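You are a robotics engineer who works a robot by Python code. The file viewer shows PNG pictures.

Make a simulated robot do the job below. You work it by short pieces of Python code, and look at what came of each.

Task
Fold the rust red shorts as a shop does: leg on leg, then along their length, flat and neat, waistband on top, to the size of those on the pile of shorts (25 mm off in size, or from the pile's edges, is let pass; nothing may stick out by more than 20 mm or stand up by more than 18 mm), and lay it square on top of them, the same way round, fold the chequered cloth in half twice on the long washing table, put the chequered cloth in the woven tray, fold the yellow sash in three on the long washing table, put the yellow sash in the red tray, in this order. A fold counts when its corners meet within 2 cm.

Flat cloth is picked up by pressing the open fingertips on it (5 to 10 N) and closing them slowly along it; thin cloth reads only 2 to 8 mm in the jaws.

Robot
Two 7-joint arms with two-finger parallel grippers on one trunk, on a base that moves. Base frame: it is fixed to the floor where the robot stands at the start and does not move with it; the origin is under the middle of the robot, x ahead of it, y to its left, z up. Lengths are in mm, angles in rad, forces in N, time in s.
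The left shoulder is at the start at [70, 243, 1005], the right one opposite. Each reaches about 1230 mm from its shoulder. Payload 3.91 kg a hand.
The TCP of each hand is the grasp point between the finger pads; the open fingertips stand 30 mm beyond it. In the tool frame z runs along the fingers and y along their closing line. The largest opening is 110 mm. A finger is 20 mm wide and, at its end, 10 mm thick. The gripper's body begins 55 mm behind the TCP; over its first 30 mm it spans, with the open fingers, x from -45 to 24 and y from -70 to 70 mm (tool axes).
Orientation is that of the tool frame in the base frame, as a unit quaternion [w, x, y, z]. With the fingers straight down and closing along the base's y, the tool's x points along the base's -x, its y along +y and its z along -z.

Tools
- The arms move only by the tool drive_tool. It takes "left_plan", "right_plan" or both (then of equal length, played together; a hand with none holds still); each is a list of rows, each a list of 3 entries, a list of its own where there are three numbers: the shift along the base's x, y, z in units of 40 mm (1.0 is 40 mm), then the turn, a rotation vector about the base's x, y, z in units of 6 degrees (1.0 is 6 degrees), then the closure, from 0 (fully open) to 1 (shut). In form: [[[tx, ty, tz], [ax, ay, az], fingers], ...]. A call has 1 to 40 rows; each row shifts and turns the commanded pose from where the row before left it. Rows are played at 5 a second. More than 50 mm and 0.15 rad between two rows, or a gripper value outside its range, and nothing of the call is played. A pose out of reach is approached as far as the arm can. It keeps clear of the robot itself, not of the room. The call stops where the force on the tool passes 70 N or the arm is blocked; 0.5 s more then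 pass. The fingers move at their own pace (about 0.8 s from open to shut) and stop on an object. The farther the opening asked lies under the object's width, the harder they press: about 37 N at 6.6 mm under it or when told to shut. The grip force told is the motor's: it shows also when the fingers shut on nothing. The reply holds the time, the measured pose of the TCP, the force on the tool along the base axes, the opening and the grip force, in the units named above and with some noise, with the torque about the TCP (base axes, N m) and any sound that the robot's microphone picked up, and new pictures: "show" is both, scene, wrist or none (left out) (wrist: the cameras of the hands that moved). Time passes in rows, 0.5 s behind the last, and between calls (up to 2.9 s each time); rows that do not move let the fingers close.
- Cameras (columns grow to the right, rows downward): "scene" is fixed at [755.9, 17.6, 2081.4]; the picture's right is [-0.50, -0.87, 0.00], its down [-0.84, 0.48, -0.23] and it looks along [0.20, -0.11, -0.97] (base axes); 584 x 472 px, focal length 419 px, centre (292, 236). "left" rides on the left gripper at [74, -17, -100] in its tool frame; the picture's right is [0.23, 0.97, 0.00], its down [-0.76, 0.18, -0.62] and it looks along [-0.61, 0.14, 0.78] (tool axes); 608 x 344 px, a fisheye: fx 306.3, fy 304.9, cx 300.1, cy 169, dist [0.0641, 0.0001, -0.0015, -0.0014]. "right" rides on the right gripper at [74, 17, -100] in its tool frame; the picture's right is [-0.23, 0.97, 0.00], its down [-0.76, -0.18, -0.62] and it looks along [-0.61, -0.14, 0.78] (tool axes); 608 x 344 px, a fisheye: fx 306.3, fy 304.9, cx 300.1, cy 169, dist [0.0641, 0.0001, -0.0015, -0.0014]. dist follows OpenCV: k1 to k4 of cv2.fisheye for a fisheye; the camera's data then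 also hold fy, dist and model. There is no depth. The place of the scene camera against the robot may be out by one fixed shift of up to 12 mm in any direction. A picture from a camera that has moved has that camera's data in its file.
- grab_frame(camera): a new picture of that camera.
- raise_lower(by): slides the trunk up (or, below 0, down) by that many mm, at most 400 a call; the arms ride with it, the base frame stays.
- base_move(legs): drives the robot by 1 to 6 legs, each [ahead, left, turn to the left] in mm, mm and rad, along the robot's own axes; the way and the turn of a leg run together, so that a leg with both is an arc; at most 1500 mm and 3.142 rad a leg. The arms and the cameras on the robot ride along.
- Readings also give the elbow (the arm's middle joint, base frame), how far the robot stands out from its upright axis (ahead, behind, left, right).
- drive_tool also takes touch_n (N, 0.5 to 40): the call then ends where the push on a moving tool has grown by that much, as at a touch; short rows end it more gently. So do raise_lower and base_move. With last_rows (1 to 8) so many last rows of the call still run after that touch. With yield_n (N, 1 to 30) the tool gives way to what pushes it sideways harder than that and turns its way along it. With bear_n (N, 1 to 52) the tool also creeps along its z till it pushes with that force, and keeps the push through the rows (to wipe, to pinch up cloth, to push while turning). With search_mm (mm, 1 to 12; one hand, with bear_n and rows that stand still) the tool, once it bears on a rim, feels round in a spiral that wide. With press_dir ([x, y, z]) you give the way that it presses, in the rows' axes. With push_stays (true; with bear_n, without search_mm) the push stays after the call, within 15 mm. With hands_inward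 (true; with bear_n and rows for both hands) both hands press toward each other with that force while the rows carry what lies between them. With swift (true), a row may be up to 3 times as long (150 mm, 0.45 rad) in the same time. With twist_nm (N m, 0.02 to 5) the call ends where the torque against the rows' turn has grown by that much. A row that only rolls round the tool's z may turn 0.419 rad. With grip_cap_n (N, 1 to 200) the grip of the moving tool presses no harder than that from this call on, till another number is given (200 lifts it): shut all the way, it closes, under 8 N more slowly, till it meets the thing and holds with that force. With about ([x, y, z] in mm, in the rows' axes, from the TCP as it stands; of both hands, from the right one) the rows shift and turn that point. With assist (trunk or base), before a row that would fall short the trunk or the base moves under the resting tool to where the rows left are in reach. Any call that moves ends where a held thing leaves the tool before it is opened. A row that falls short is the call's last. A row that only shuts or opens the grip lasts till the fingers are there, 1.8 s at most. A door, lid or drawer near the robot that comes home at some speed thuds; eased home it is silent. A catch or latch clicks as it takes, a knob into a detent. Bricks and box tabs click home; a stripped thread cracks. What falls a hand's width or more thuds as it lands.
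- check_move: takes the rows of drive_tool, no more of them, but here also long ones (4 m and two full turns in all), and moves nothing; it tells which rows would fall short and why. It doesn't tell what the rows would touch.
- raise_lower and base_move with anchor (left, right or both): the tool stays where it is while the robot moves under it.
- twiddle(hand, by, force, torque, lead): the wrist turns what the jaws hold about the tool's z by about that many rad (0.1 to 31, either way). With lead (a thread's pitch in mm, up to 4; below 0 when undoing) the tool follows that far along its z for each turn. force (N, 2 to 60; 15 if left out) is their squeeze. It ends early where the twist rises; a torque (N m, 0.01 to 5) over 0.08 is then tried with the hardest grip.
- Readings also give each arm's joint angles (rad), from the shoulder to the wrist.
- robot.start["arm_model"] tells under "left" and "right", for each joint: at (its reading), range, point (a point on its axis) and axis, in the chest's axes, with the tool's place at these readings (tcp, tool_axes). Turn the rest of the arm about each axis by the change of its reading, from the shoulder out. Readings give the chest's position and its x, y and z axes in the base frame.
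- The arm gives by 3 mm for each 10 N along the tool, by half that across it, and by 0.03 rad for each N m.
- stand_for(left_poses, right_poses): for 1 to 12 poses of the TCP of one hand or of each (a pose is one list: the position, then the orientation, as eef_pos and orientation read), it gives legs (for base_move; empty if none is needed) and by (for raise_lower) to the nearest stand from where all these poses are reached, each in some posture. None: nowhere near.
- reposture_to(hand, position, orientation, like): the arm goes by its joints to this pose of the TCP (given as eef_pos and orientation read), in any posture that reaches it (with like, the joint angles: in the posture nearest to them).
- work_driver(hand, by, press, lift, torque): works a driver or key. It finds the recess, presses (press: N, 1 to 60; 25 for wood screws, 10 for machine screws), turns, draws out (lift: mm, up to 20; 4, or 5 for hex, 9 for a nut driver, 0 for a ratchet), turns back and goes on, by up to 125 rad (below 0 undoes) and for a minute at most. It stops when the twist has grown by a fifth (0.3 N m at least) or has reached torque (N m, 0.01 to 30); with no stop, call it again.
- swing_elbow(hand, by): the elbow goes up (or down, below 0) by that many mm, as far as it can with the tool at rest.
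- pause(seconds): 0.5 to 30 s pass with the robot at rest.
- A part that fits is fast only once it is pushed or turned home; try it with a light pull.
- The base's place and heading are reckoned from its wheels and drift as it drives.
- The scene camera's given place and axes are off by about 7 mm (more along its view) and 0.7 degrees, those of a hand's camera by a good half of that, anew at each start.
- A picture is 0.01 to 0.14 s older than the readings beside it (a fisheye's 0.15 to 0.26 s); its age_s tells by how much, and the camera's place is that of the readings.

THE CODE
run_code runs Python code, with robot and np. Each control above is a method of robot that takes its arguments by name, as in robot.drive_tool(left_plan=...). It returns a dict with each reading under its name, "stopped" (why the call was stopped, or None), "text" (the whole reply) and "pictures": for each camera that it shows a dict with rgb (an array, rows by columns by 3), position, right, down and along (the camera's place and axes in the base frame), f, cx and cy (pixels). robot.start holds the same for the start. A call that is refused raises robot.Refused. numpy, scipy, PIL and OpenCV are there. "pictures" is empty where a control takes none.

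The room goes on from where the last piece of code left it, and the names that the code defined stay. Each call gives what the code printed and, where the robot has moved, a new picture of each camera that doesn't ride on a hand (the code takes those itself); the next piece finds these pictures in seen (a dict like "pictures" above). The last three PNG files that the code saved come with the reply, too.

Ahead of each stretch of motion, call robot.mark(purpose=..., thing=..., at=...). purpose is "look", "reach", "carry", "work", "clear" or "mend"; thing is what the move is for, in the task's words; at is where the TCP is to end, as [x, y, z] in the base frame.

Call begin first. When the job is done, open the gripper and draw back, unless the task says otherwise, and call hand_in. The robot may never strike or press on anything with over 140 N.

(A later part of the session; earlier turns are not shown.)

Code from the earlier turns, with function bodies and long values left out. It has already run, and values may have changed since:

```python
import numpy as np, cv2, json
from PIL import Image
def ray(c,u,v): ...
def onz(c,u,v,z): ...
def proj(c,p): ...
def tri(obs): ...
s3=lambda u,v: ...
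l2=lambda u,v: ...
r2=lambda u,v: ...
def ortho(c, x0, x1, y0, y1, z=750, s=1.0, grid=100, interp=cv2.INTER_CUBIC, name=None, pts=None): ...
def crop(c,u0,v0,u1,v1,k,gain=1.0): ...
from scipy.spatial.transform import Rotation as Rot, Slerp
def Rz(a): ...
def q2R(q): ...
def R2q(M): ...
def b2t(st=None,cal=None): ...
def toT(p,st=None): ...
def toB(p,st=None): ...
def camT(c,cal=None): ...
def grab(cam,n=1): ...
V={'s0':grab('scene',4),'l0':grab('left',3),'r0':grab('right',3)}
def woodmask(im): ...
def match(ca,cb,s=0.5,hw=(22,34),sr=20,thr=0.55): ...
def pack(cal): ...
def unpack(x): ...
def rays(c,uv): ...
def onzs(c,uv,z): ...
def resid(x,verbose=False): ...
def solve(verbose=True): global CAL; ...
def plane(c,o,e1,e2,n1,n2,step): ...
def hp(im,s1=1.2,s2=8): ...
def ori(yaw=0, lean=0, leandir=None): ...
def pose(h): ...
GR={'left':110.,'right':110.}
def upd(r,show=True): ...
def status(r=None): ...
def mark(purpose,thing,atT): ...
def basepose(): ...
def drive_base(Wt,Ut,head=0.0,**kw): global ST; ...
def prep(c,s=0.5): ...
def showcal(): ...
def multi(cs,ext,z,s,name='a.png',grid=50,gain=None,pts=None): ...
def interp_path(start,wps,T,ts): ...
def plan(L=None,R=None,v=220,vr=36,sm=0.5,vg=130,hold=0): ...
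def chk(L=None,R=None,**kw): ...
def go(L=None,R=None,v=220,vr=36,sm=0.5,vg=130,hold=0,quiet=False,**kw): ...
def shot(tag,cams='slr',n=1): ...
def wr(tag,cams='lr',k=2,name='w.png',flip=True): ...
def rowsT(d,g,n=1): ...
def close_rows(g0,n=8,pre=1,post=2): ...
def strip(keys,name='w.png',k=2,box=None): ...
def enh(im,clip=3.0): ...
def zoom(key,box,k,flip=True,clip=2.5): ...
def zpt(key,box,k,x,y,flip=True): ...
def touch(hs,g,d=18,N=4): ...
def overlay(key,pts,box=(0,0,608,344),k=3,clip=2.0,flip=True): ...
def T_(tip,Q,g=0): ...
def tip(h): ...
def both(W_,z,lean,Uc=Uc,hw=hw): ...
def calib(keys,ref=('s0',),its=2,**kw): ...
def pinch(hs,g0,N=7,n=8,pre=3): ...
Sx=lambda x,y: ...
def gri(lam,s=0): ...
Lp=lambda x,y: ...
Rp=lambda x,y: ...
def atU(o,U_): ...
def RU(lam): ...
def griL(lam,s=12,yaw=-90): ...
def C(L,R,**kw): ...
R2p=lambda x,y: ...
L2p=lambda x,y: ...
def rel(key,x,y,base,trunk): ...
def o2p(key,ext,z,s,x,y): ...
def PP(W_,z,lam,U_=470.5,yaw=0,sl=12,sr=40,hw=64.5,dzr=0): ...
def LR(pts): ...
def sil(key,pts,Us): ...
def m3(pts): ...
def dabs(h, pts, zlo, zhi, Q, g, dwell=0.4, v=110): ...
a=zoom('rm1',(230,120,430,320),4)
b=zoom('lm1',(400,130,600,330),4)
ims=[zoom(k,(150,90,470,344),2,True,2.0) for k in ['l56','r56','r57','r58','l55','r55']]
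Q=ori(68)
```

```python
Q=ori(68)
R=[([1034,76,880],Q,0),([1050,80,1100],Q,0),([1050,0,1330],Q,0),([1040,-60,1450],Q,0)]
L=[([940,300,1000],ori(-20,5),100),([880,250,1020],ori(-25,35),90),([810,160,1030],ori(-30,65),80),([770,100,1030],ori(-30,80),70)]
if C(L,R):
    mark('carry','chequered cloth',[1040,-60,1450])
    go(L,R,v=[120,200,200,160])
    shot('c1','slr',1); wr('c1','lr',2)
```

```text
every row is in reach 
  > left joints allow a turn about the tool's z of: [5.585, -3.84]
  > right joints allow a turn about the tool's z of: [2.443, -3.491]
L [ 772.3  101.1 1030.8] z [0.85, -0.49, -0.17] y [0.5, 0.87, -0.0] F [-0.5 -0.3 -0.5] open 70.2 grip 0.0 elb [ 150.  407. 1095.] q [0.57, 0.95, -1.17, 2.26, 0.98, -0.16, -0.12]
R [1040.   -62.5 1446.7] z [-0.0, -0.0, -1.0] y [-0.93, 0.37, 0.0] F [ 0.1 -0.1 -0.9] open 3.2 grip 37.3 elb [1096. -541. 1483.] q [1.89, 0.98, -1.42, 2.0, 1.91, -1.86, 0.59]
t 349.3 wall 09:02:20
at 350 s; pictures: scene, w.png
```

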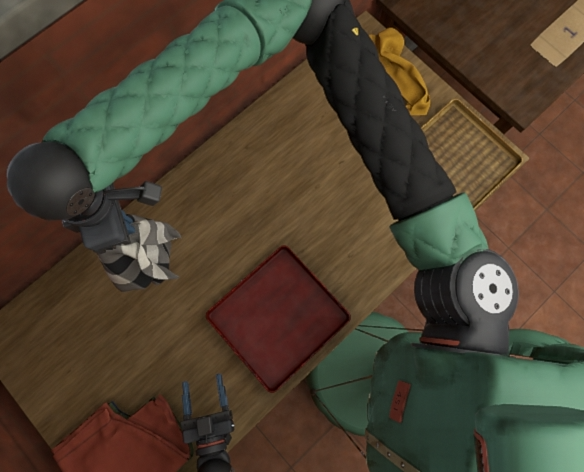

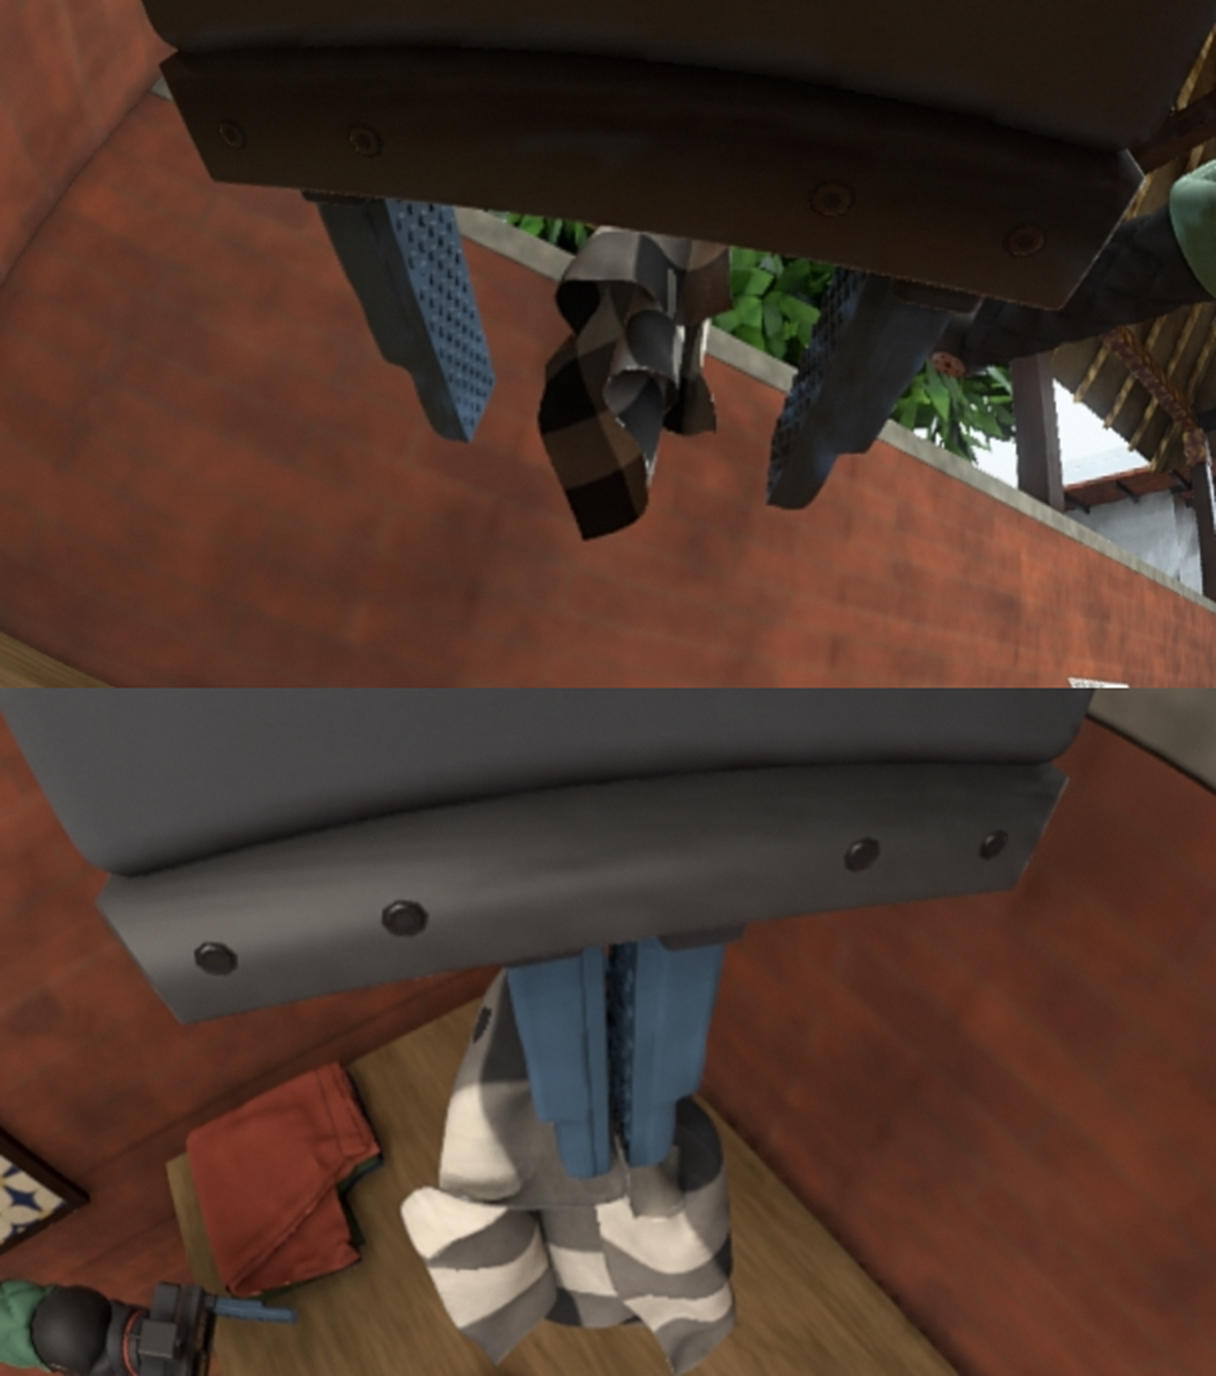

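```python
shot('c2','slr',3); status()
a=zoom('lc2',(230,100,410,290),5,True,3); b=zoom('rc2',(190,130,390,344),4,True,2); c=zoom('sc2',(85,190,195,300),7,False,2)
H=950
def padv(i,H): return np.pad(i,((0,H-i.shape[0]),(0,0),(0,0)))
Image.fromarray(np.hstack([padv(a,H),padv(b,H)])).save('w.png')
Image.fromarray(c).save('a.png')
```

```text
L [ 772.3  101.1 1030.8] z [0.85, -0.49, -0.17] y [0.5, 0.87, -0.0] F [-0.5 -0.3 -0.5] open 70.2 grip 0.0 elb [ 150.  407. 1095.] q [0.57, 0.95, -1.17, 2.26, 0.98, -0.16, -0.12]
R [1040.   -62.5 1446.7] z [-0.0, -0.0, -1.0] y [-0.93, 0.37, 0.0] F [ 0.1 -0.1 -0.9] open 3.2 grip 37.3 elb [1096. -541. 1483.] q [1.89, 0.98, -1.42, 2.0, 1.91, -1.86, 0.59]
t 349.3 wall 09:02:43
at 350 s; pictures: w.png, a.png
```

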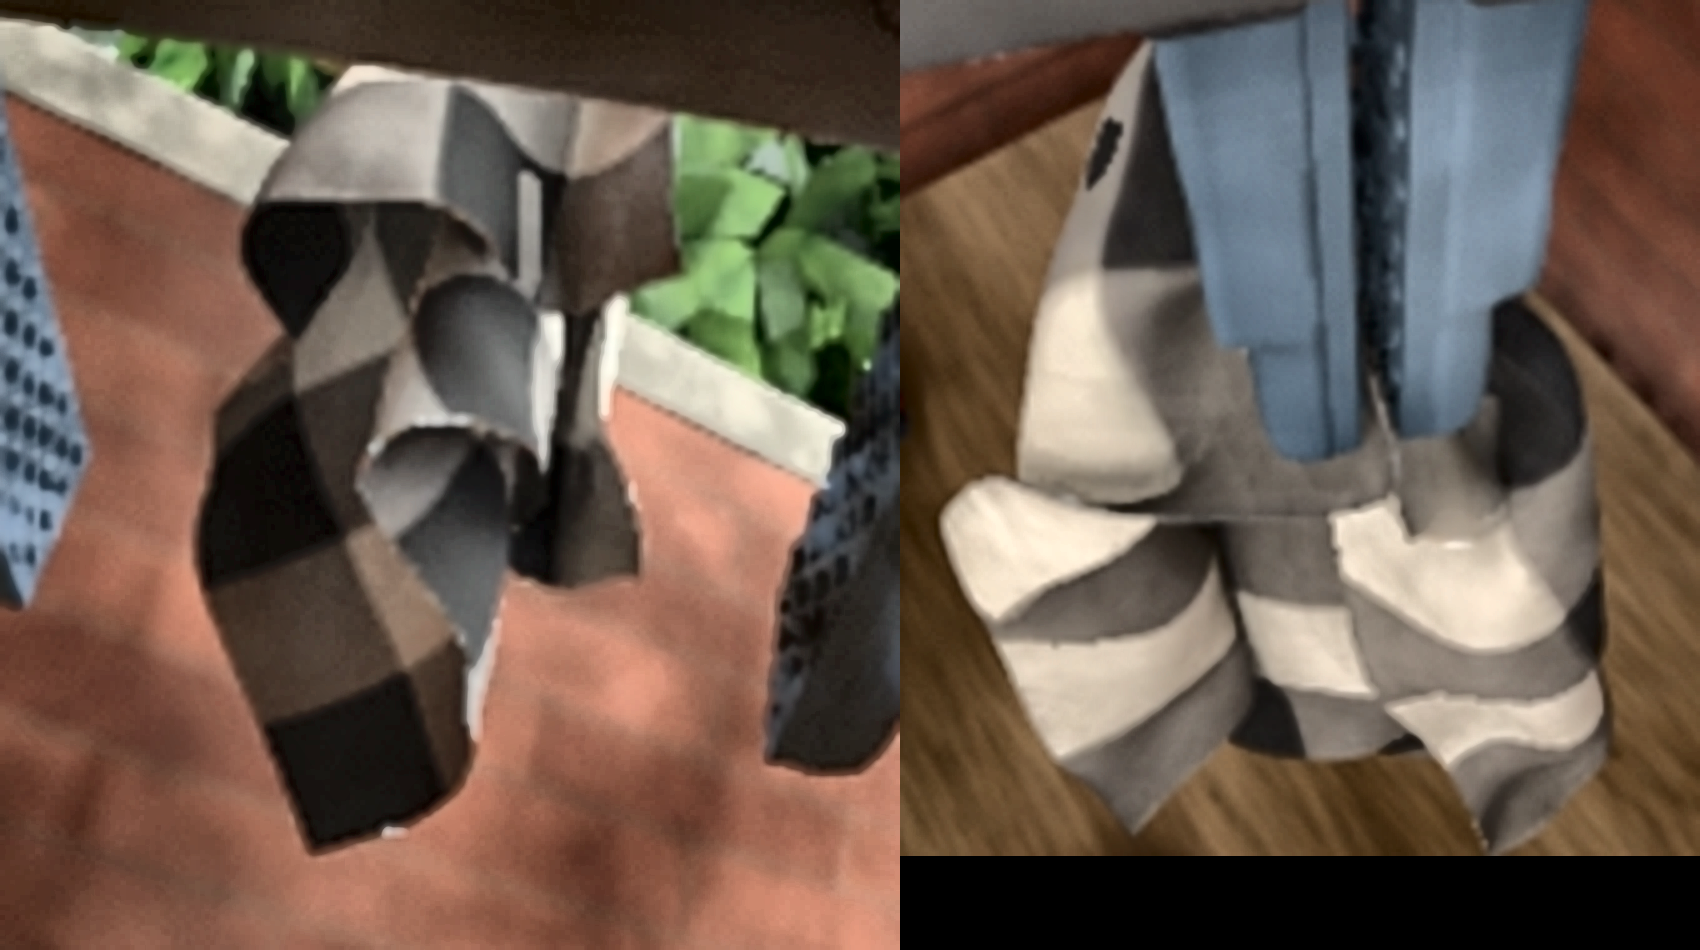

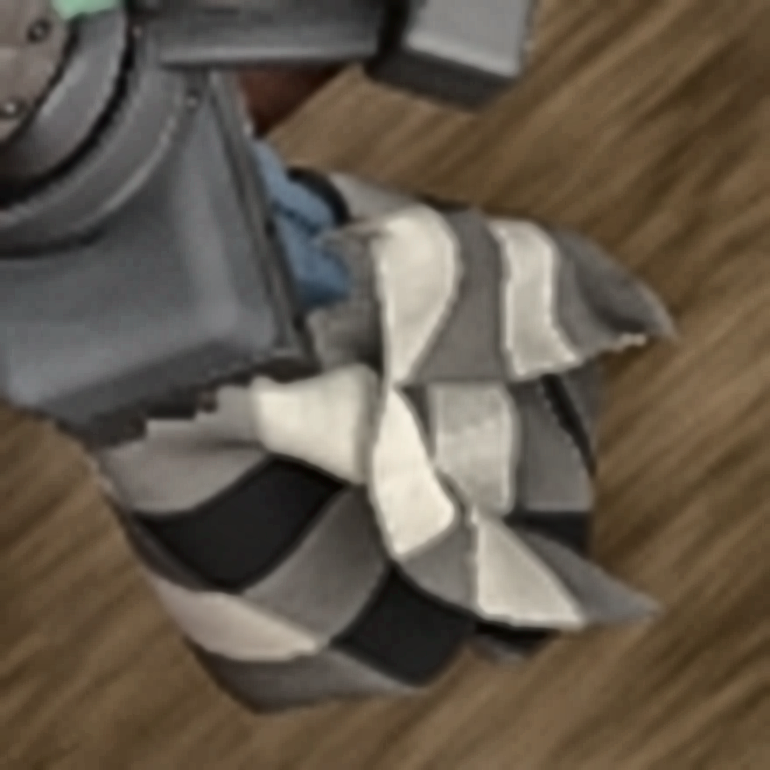

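```python
rb=lambda x,y:zpt('rc2',(190,130),4,x-900,y)
sb=lambda x,y:zpt('sc2',(85,190),7,x,y,False)
lb=lambda x,y:zpt('lc2',(230,100),5,x,y)
P={}
P['g1']=tri([rb(1135,832),sb(662,610)])
P['g2']=tri([rb(1492,852),sb(675,335)])
P['w1']=tri([rb(1060,757),sb(583,625)])
P['w2']=tri([rb(995,620),sb(400,555)])
P['w3']=tri([rb(1385,705),sb(510,378)])
P['k']=tri([lb(315,853),sb(530,655)])
P['g2l']=tri([lb(638,575),sb(675,335)])
P['g1l']=tri([lb(680,270),sb(662,610)])
for k,v in P.items(): print(k,v)
Image.fromarray(overlay('lc2',[v[0] for v in P.values()],(200,60,440,300),4)).save('w.png')
```

```text
g1 (array([ 972.9,  -47.4, 1205.1]), [np.float64(1.0), np.float64(1.0)])
g2 (array([1056.7, -101.3, 1144.9]), [np.float64(1.5), np.float64(1.5)])
w1 (array([ 970.8,  -33.9, 1255.9]), [np.float64(1.0), np.float64(1.0)])
w2 (array([ 984.9,  -29.2, 1348.4]), [np.float64(7.8), np.float64(7.8)])
w3 (array([1043.4,  -62.8, 1247. ]), [np.float64(1.7), np.float64(1.7)])
k (array([1030.4,    4.7, 1046.1]), [np.float64(11.4), np.float64(11.4)])
g2l (array([1050.7, -100.4, 1163.2]), [np.float64(0.3), np.float64(0.3)])
g1l (array([ 970.6,  -47.1, 1215.9]), [np.float64(0.6), np.float64(0.6)])
at 350 s; pictures: w.png
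```

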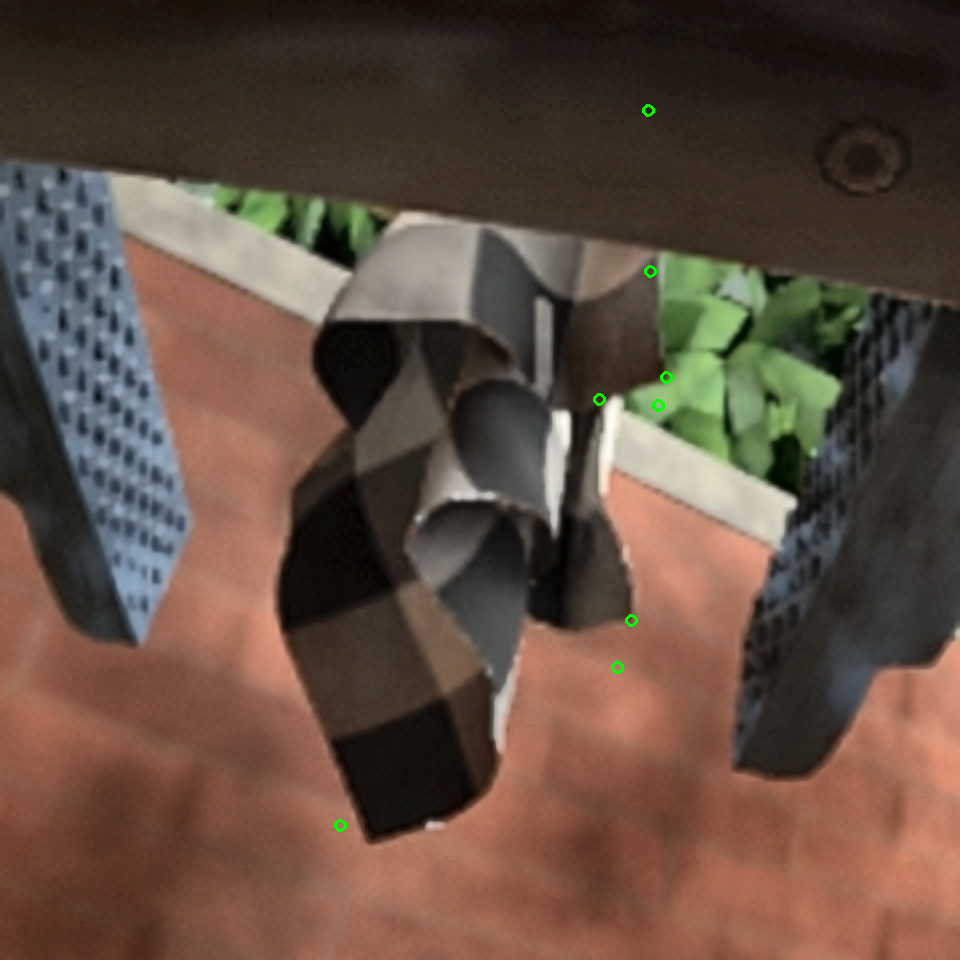

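```python
print('g1',tri([rb(1135,832),sb(662,610),lb(680,270)]))
print('g2',tri([rb(1492,852),sb(675,335),lb(638,575)]))
print('e1',tri([rb(1060,757),sb(583,625),lb(672,135)]))
print('e2',tri([rb(1232,735),lb(570,312)]),tri([rb(1232,735),lb(570,312),sb(560,545)]))
print('in',tri([rb(1235,635),lb(565,178)]))
# black corner by known square size
from scipy.optimize import least_squares
c=camT(V['lc2'])
obs=[((0,0),(315,853)),((1,0),(270,728)),((1,1),(408,672)),((0,1),(452,795)),((2,0),(205,590)),((2,1),(345,535))]
rays=np.array([ray(*lb(*o[1])) for o in obs]); G=np.array([[*o[0],0] for o in obs])*50.
for tr in range(6):
    rng=np.random.default_rng(tr)
    def f(x):
        X=G@Rot.from_rotvec(x[3:]).as_matrix().T+x[:3]-c['position']; return (X/np.linalg.norm(X,axis=1)[:,None]-rays).ravel()
    s=least_squares(f,[1040,10,1035,*rng.normal(size=3)]); print(s.cost,s.x[:3].round(0),Rot.from_rotvec(s.x[3:]).as_matrix().T.round(2).tolist())
```

```text
g1 (array([ 971.9,  -48.5, 1216. ]), [np.float64(2.6), np.float64(1.8), np.float64(1.5)])
g2 (array([1052.3, -101.9, 1163.7]), [np.float64(2.5), np.float64(2.2), np.float64(0.8)])
e1 (array([ 970.3,  -35. , 1258.2]), [np.float64(0.6), np.float64(1.7), np.float64(1.3)])
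e2 (array([1009.8,  -38.8, 1213.5]), [np.float64(2.9), np.float64(2.9)]) (array([1008.3,  -37.7, 1211.8]), [np.float64(3.4), np.float64(2.8), np.float64(1.4)])
in (array([1021.1,  -32.7, 1266.8]), [np.float64(2.1), np.float64(2.1)])
2.5062991305213705e-05 [1153.  -60. 1068.] [[-0.27, 0.72, 0.64], [-0.45, -0.68, 0.58], [0.85, -0.13, 0.51]]
0.011478345447610021 [1732. -291. 1194.] [[-0.02, 0.61, 0.79], [-0.46, -0.71, 0.54], [0.89, -0.35, 0.3]]
0.012998403706906829 [1691. -250. 1175.] [[-0.08, 0.52, 0.85], [-0.44, -0.78, 0.44], [0.89, -0.34, 0.29]]
2.5062991298798572e-05 [1153.  -60. 1068.] [[-0.27, 0.72, 0.64], [-0.45, -0.68, 0.58], [0.85, -0.13, 0.51]]
2.5062991322555732e-05 [1153.  -60. 1068.] [[-0.27, 0.72, 0.64], [-0.45, -0.68, 0.58], [0.85, -0.13, 0.51]]
2.506299130154228e-05 [1153.  -60. 1068.] [[-0.27, 0.72, 0.64], [-0.45, -0.68, 0.58], [0.85, -0.13, 0.51]]
at 350 s; pictures: none, as the robot has not moved
```

```python
def nz(v): v=np.array(v,float); return v/np.linalg.norm(v)
def frame(z,up):
    z=nz(z); x=-(np.array(up,float)-np.dot(up,z)*z); x=nz(x); return np.stack([x,np.cross(z,x),z],1)
g1=np.array([971.5,-48,1216]); e1=nz([-0.03,0.28,0.95]); e2=nz([0.96,0.24,-0.08])
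Qg=frame(e2,e1); tg=g1+28*e2+14*e1
L=[T_([860,0,1150],ori(-5,82),60),T_(tg-75*e2,Qg,44)]
if C(L+[T_(tg,Qg,44)],None):
    mark('reach','chequered cloth',tg-30*e2)
    go(L,v=160)
    shot('c3','slr',2)
    Image.fromarray(np.hstack([padv(overlay('lc3',[g1,tg,g1+44*e1,g1+44*e2],(200,90,420,320),4),920),padv(overlay('rc3',[g1,tg],(190,130,390,344),4),920)])).save('w.png')
```

```text
every row is in reach 
  > left joints allow a turn about the tool's z of: [5.934, 0.0]
L [ 894.1  -66.3 1233.6] z [0.97, 0.24, -0.08] y [-0.26, 0.92, -0.28] F [0.5 0.6 0. ] open 44.0 grip 0.0 elb [413. -26. 852.] q [0.18, -0.1, -0.88, 2.39, -0.46, -1.16, 0.6]
R [1039.9  -60.7 1444.8] z [-0.0, -0.0, -1.0] y [-0.93, 0.37, 0.0] F [ 0.2 -0.5 -0.5] open 3.2 grip 36.9 elb [1097. -532. 1488.] q [1.89, 0.96, -1.42, 1.99, 1.91, -1.86, 0.6]
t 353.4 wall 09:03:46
at 356 s; pictures: scene, w.png
```

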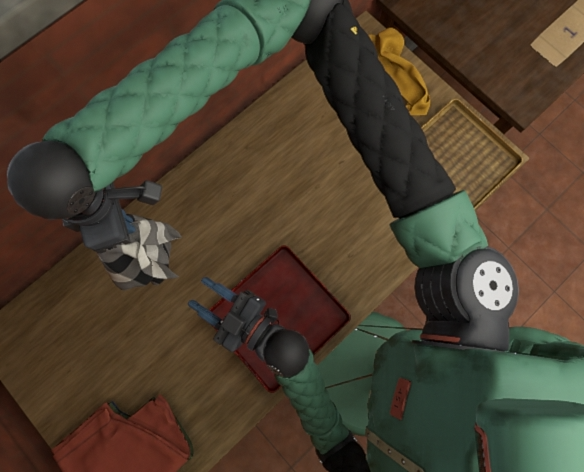

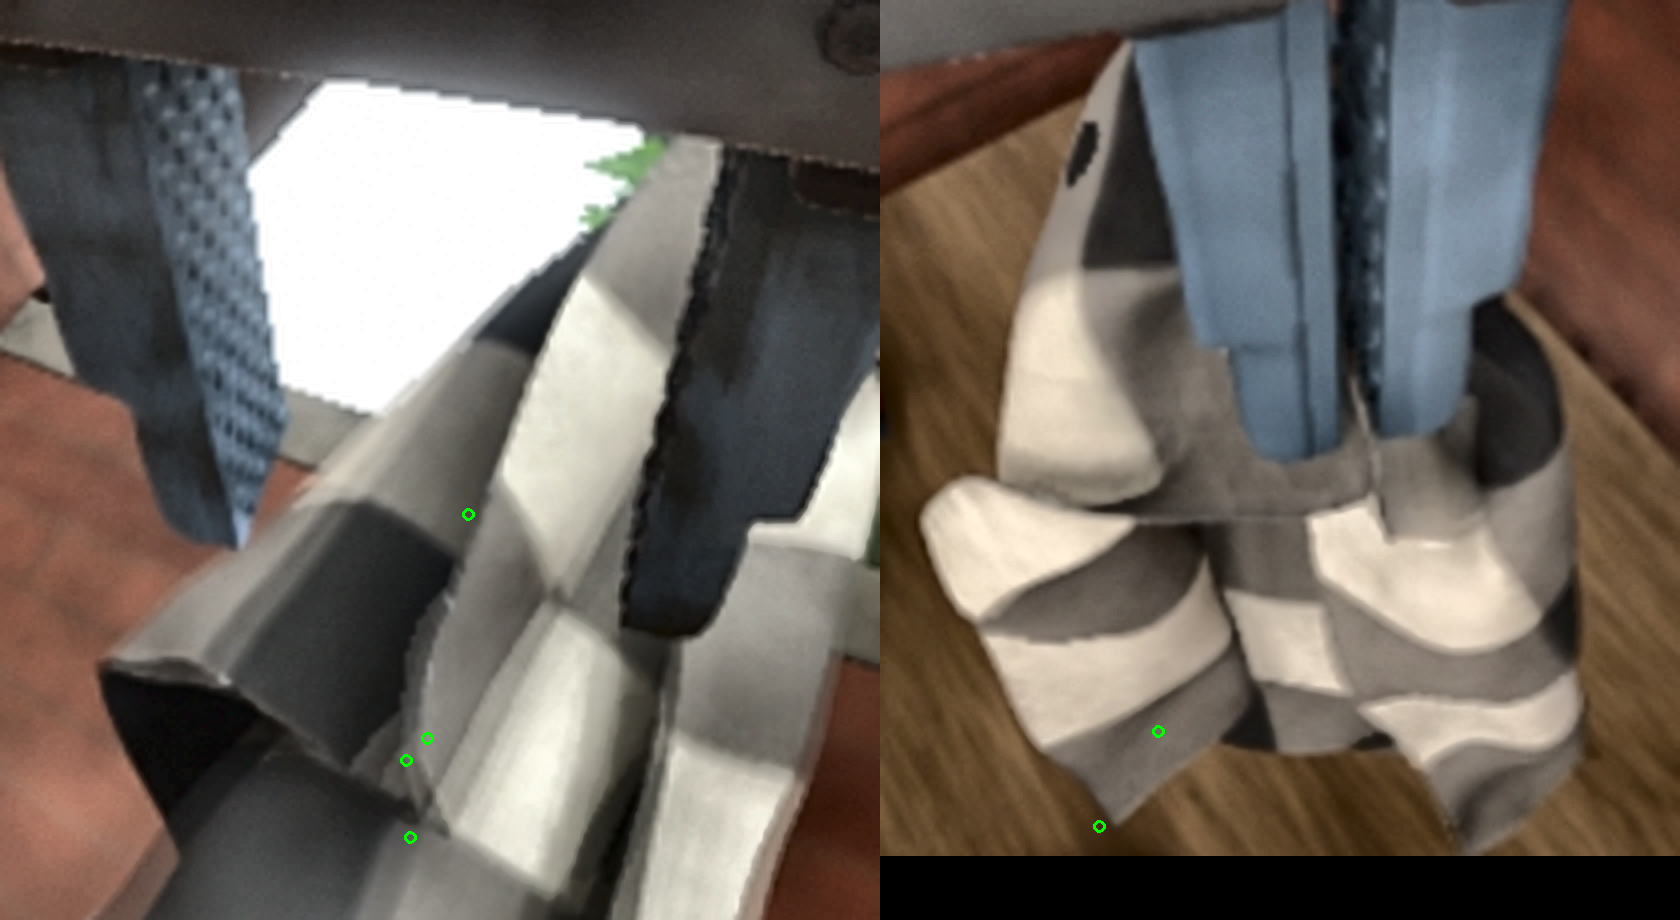

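```python
tg2=tg+np.array([3,-2,0])
mark('reach','chequered cloth',tg2-30*e2)
go([T_(tg2-12*e2,Qg,40),T_(tg2,Qg,36),T_(tg2,Qg,0)],v=[110,60,60],vg=70,hold=2)
GR['left']=0
shot('c4','slr',2)
Image.fromarray(np.hstack([padv(zoom('lc4',(200,90,420,320),4),920),padv(zoom('rc4',(190,130,390,344),4),920)])).save('w.png')
```

```text
> left joints allow a turn about the tool's z of: [5.934, 0.0]
L [ 975.6  -44.8 1232.2] z [0.97, 0.24, -0.08] y [-0.26, 0.92, -0.28] F [-1.  -0.4  0.2] open 1.9 grip 37.0 elb [472.  21. 875.] q [0.33, -0.1, -0.85, 2.22, -0.41, -1.13, 0.69]
R [1041.6  -62.  1445.6] z [-0.0, -0.0, -1.0] y [-0.93, 0.37, 0.0] F [0.4 0.3 0.2] open 3.2 grip 37.0 elb [1095. -537. 1490.] q [1.89, 0.96, -1.42, 1.99, 1.91, -1.86, 0.6]
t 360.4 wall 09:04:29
at 361 s; pictures: scene, w.png
```

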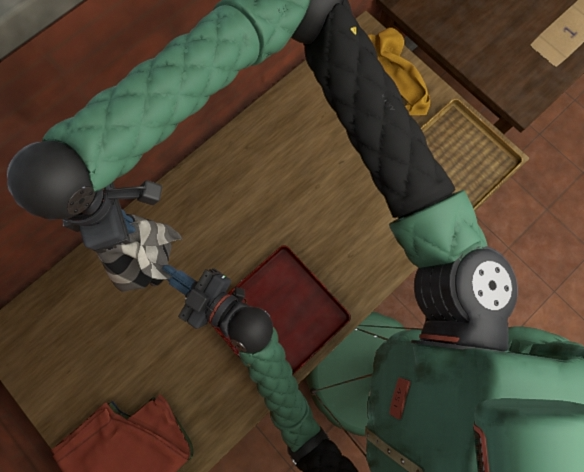

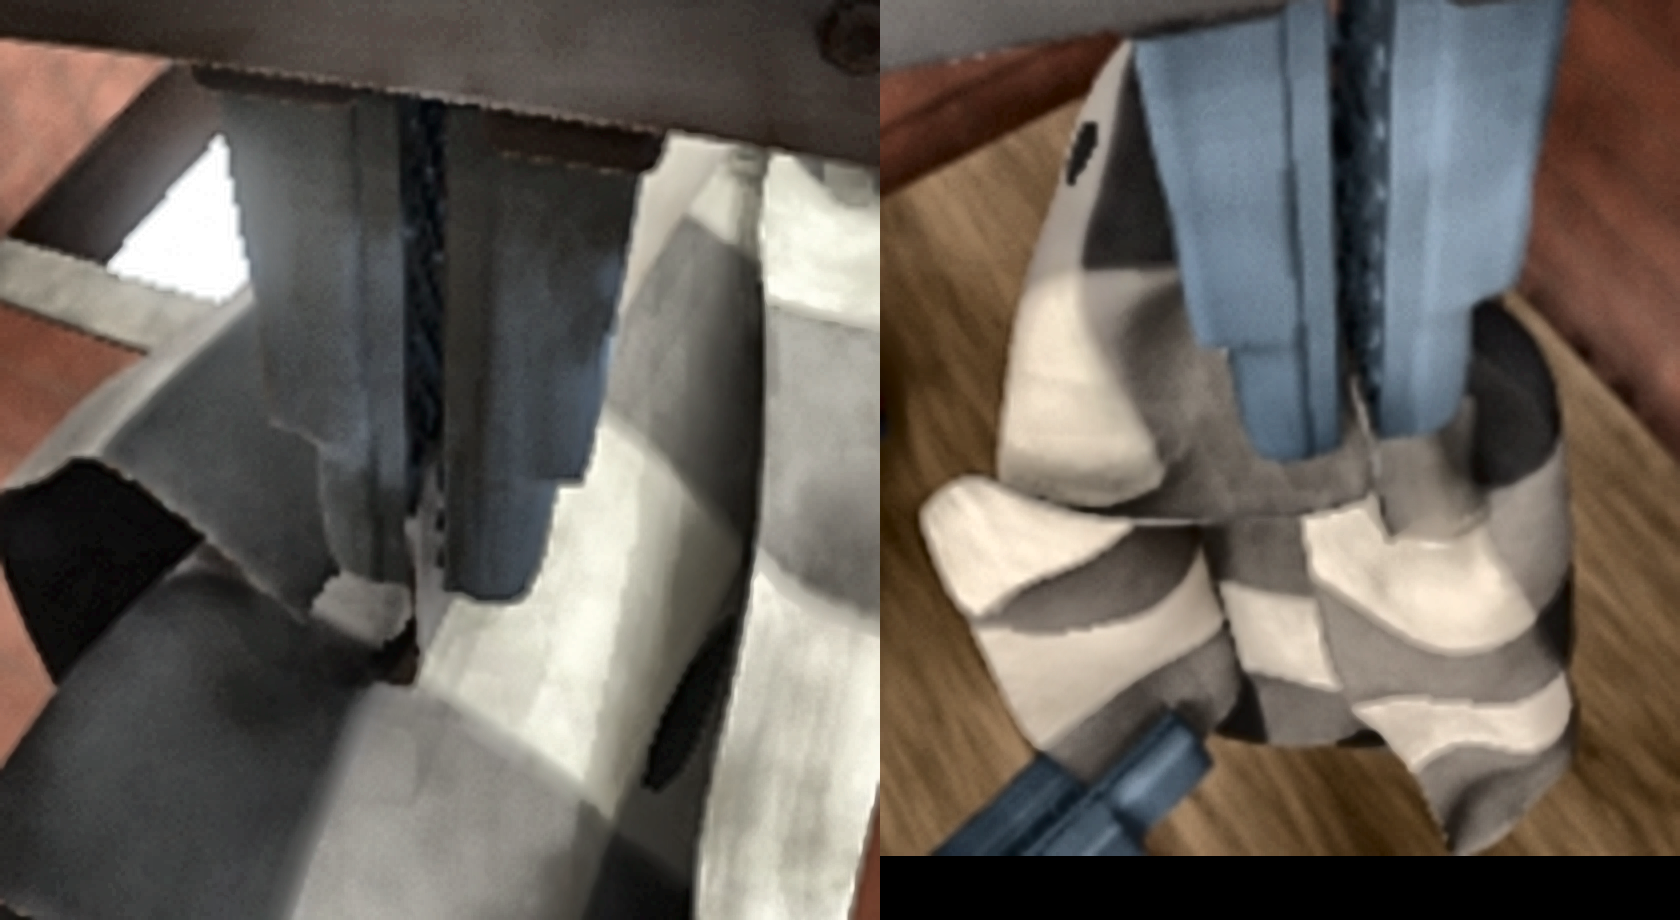

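```python
print(basepose())
mark('carry','chequered cloth',[781,-753,1232])
drive_base(170,-540,0.0)
shot('c5','slr',2)
wr('c5','lr',2)
```

```text
(np.float64(368.9663758954704), np.float64(-274.8487785786535), np.float64(0.6978077957486679))
L [ 783.7 -760.7 1231. ] z [0.9, -0.44, -0.08] y [0.4, 0.87, -0.28] F [ 0.7  0.  -0.3] open 1.9 grip 36.6 elb [ 442. -386.  875.] q [0.33, -0.1, -0.85, 2.22, -0.41, -1.13, 0.69]
R [ 822.2 -815.1 1445.4] z [-0.0, -0.0, -1.0] y [-0.47, 0.88, 0.0] F [ 0.6  0.1 -0.3] open 3.1 grip 37.3 elb [  562. -1211.  1484.] q [1.89, 0.96, -1.42, 1.99, 1.91, -1.86, 0.6]
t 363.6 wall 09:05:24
base (np.float64(174.7079131610574), np.float64(-544.511419031614), np.float64(-0.005192204251332128))
at 367 s; pictures: scene, w.png
```

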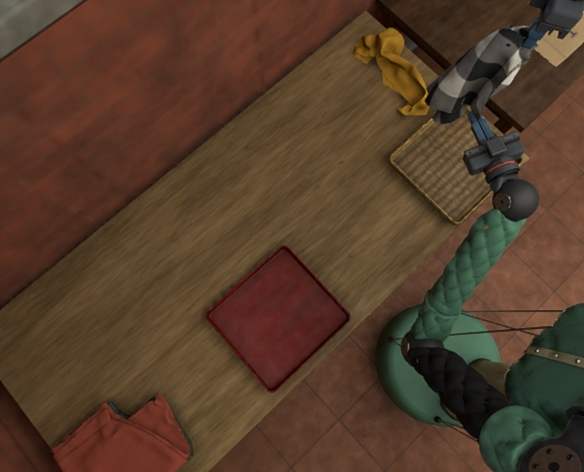

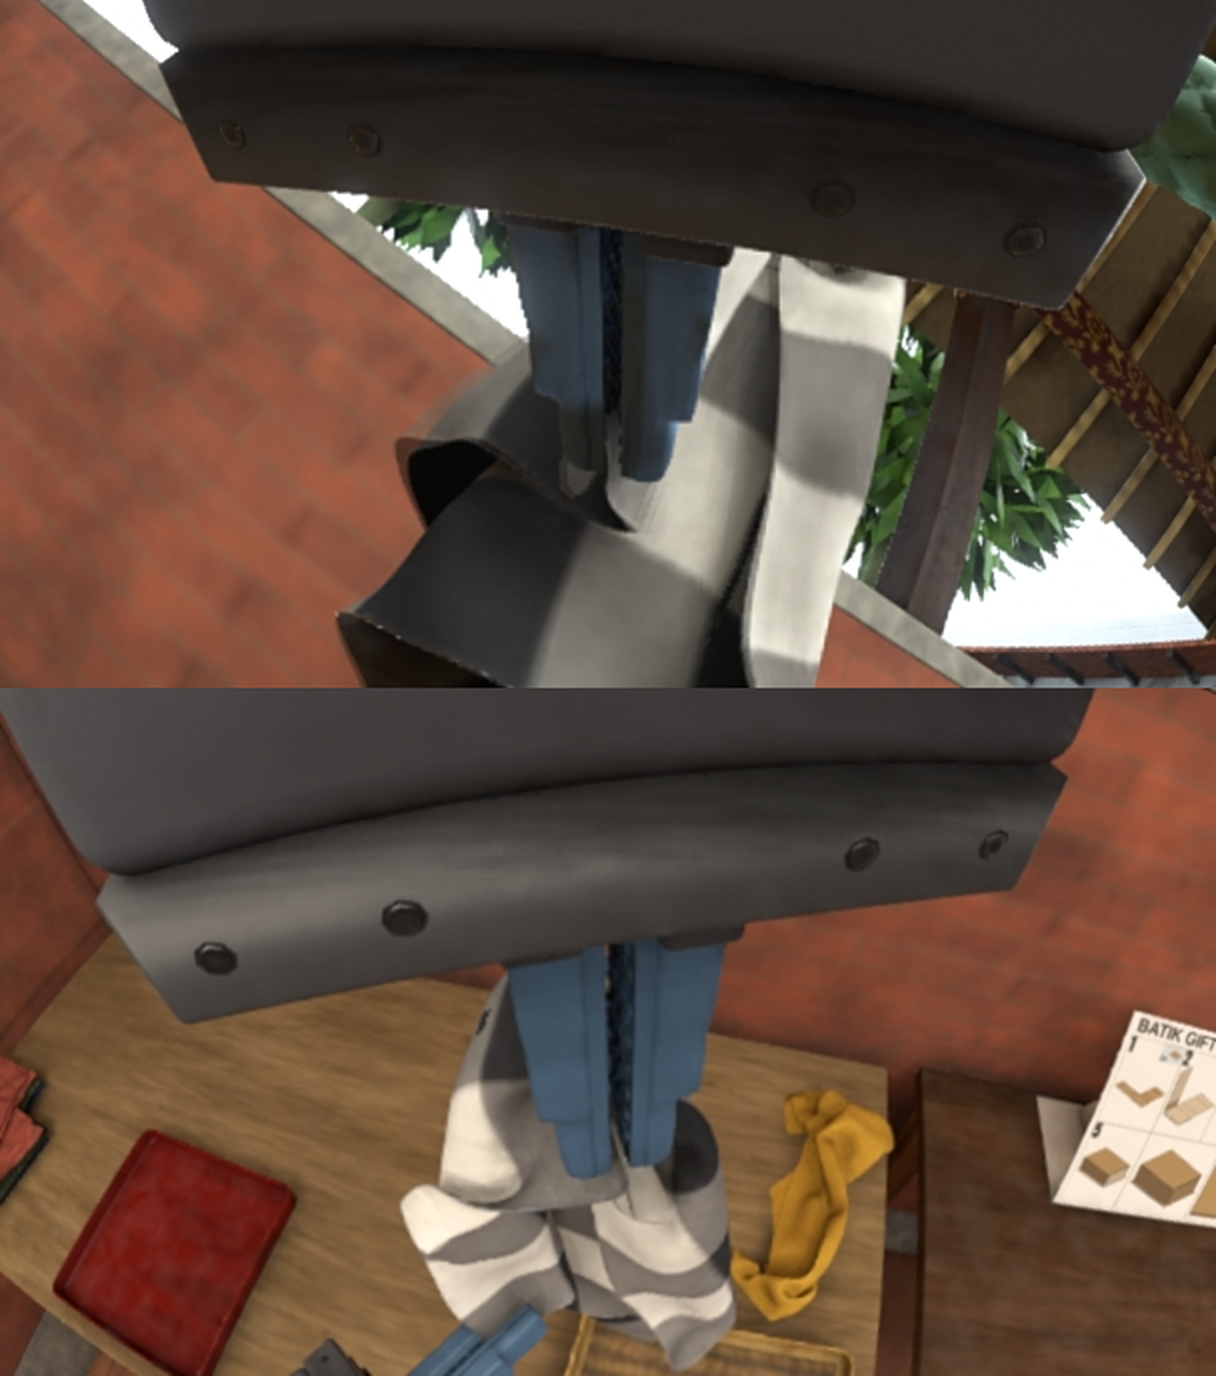

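```python
pl,Ql=pose('left'); pr,Qr=pose('right')
L=[T_([810,-650,1300],ori(-42,55)),T_([808,-620,1315],ori(-47,48)),T_([805,-530,1350],ori(-70,22)),T_([800,-460,1360],ori(-90,0)),T_([800,-460,1360],ori(-90,0))]
R=[T_([835,-770,1380],ori(45,10,90),0),T_([835,-770,1375],ori(50,14,90),45),T_([830,-800,1280],ori(70,35,90),50),T_([820,-790,1130],ori(85,62,90),50),T_([810,-760,1000],ori(90,85),50)]
print(C(L,R))
print(robot.start['arm_model']['left'])
```

```text
every row is in reach 
True
{'at': [1.5516, 0.88191, -1.08909, 1.8949, 1.70972, -2.01219, 1.04022], 'range': [[-1.15192, 2.96706], [-0.40143, 2.56563], [-2.56563, 2.56563], [0.03491, 2.51327], [-2.86234, 2.86234], [-2.00713, 2.00713], [-3.00197, 3.00197]], 'point': [[61.1, 156.4, 1.2], [61.1, 243.0, 1.2], [164.2, 368.3, 0.0], [430.4, 639.6, 14.3], [532.9, 535.5, 89.0], [685.8, 270.9, 236.6], [686.7, 270.9, 181.6]], 'axis': [[0.0, -1.0, 0.0005], [0.0103, 0.0005, 0.9999], [-0.6357, -0.7719, 0.007], [0.3484, -0.2949, -0.8897], [-0.4505, 0.7797, -0.4349], [-0.8623, -0.5062, -0.0143], [-0.0167, 0.0001, 0.9999]], 'slides': [False, False, False, False, False, False, False], 'tcp': [689.0, 270.8, 46.6], 'tool_axes': [[-0.9999, -0.0003, -0.0167], [-0.0003, 1.0, -0.0001], [0.0167, -0.0001, -0.9999]]}
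at 367 s; pictures: scene
```

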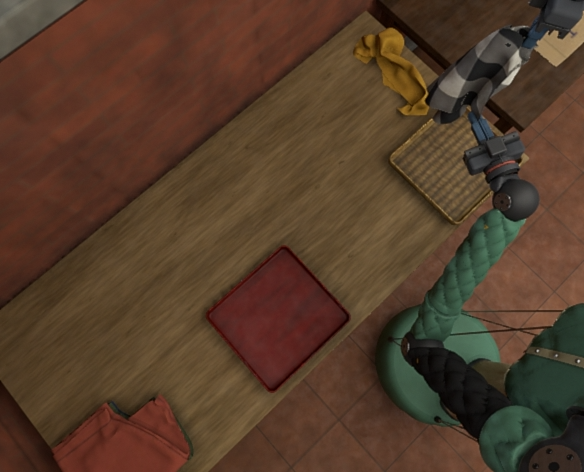

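```python
mark('work','chequered cloth',[800,-460,1390])
go(L,R,v=170,vr=38)
shot('c6','slr',2)
wr('c6','lr',2)
```

```text
> left joints allow a turn about the tool's z of: [2.793, -3.142]
  > right joints allow a turn about the tool's z of: [4.887, -1.745]
L [ 801.5 -459.  1390.1] z [-0.0, -0.0, -1.0] y [1.0, 0.0, -0.0] F [-1.6 -0.1 -0.3] open 1.9 grip 37.1 elb [ 706.  -10. 1373.] q [1.53, 0.64, -1.08, 2.06, 1.76, -1.99, -0.1]
R [ 812.  -791.9 1002.5] z [-0.0, 1.0, -0.09] y [-1.0, -0.0, 0.0] F [ 0.6 -0.5  0.7] open 49.7 grip 0.0 elb [  411. -1257.  1162.] q [0.6, 1.11, -1.04, 1.85, 2.74, -0.88, -1.81]
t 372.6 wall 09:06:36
at 375 s; pictures: scene, w.png
```

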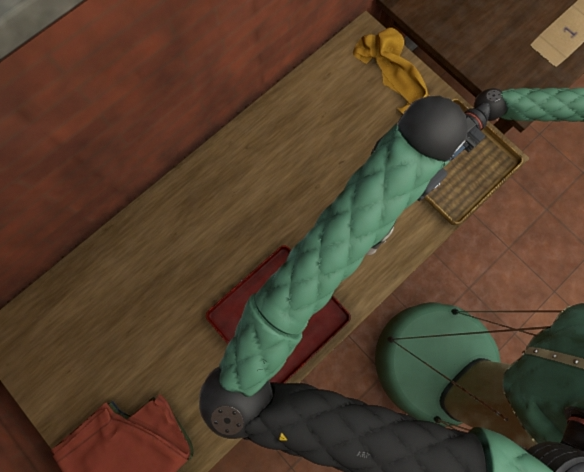

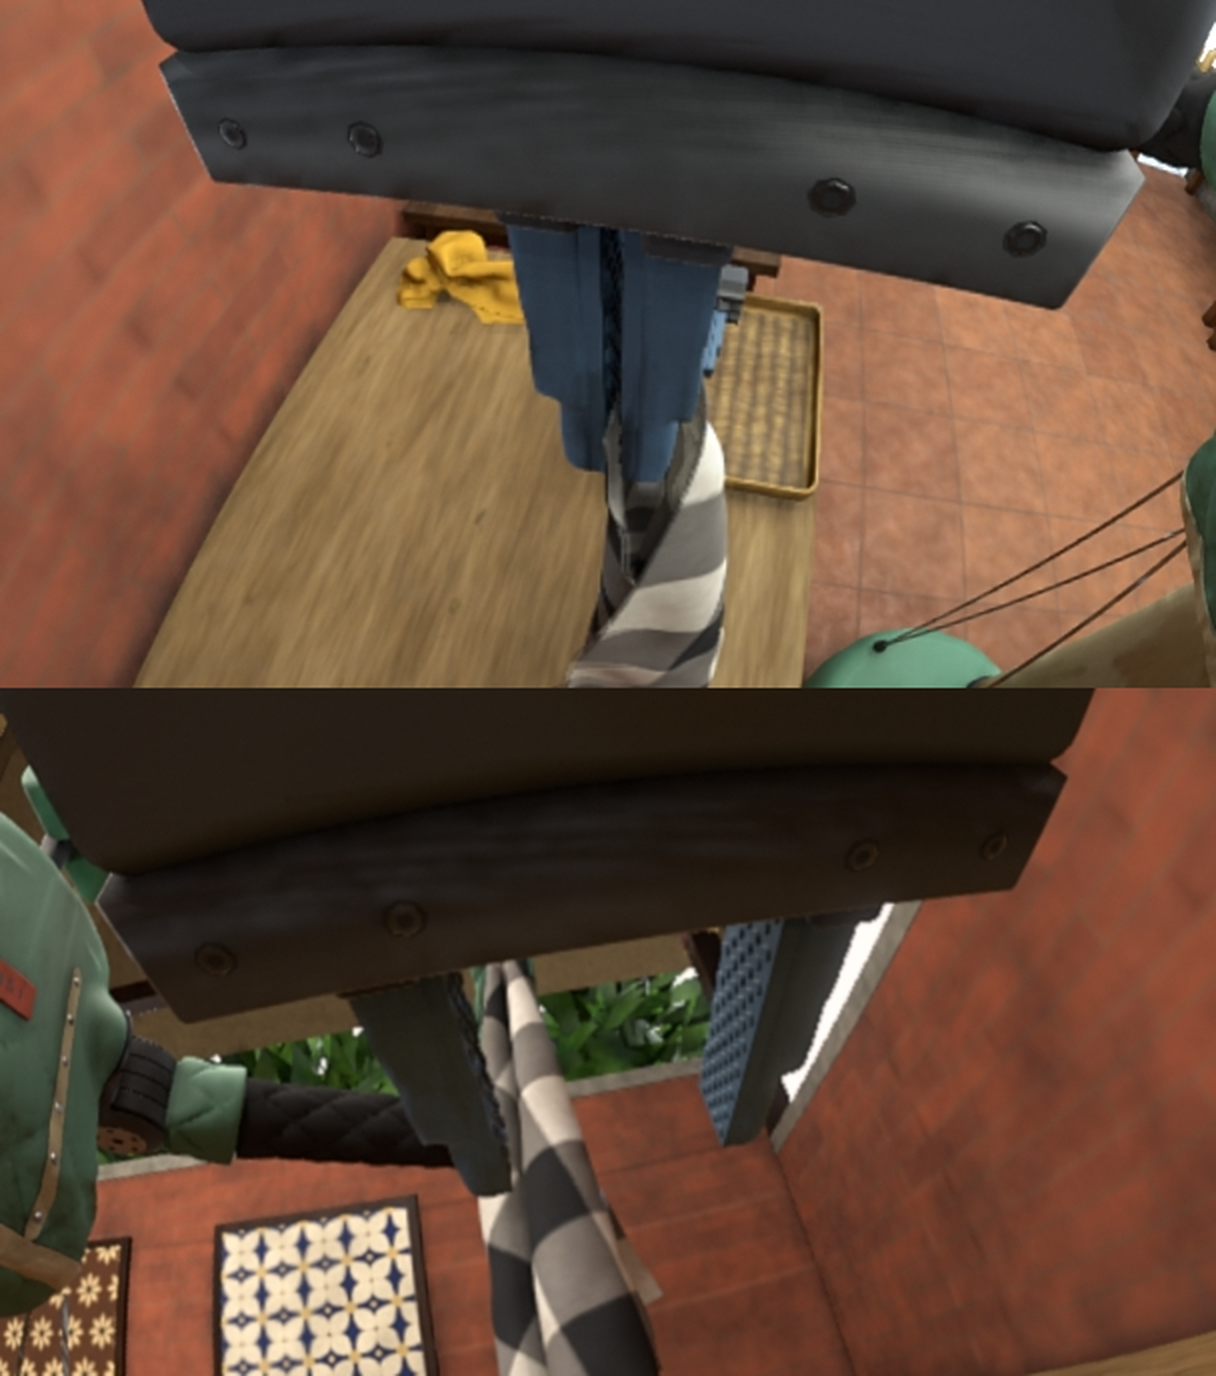

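```python
shot('c7','slr',3)
a=zoom('lc7',(240,170,400,344),5,True,2); b=zoom('rc7',(200,120,380,344),4,True,2); c=zoom('sc7',(350,170,470,280),3,False,2)
Image.fromarray(np.hstack([padv(a,900),padv(b,900),padv(c,900)])).save('w.png')
t0=tip('left')
Image.fromarray(np.hstack([overlay('lc7',[t0-[0,0,d] for d in range(0,551,50)],(240,170,400,344),4),overlay('rc7',[t0-[0,0,d] for d in range(0,551,50)],(200,170,380,344),4)])).save('a.png')
```

```text
at 375 s; pictures: w.png, a.png
```

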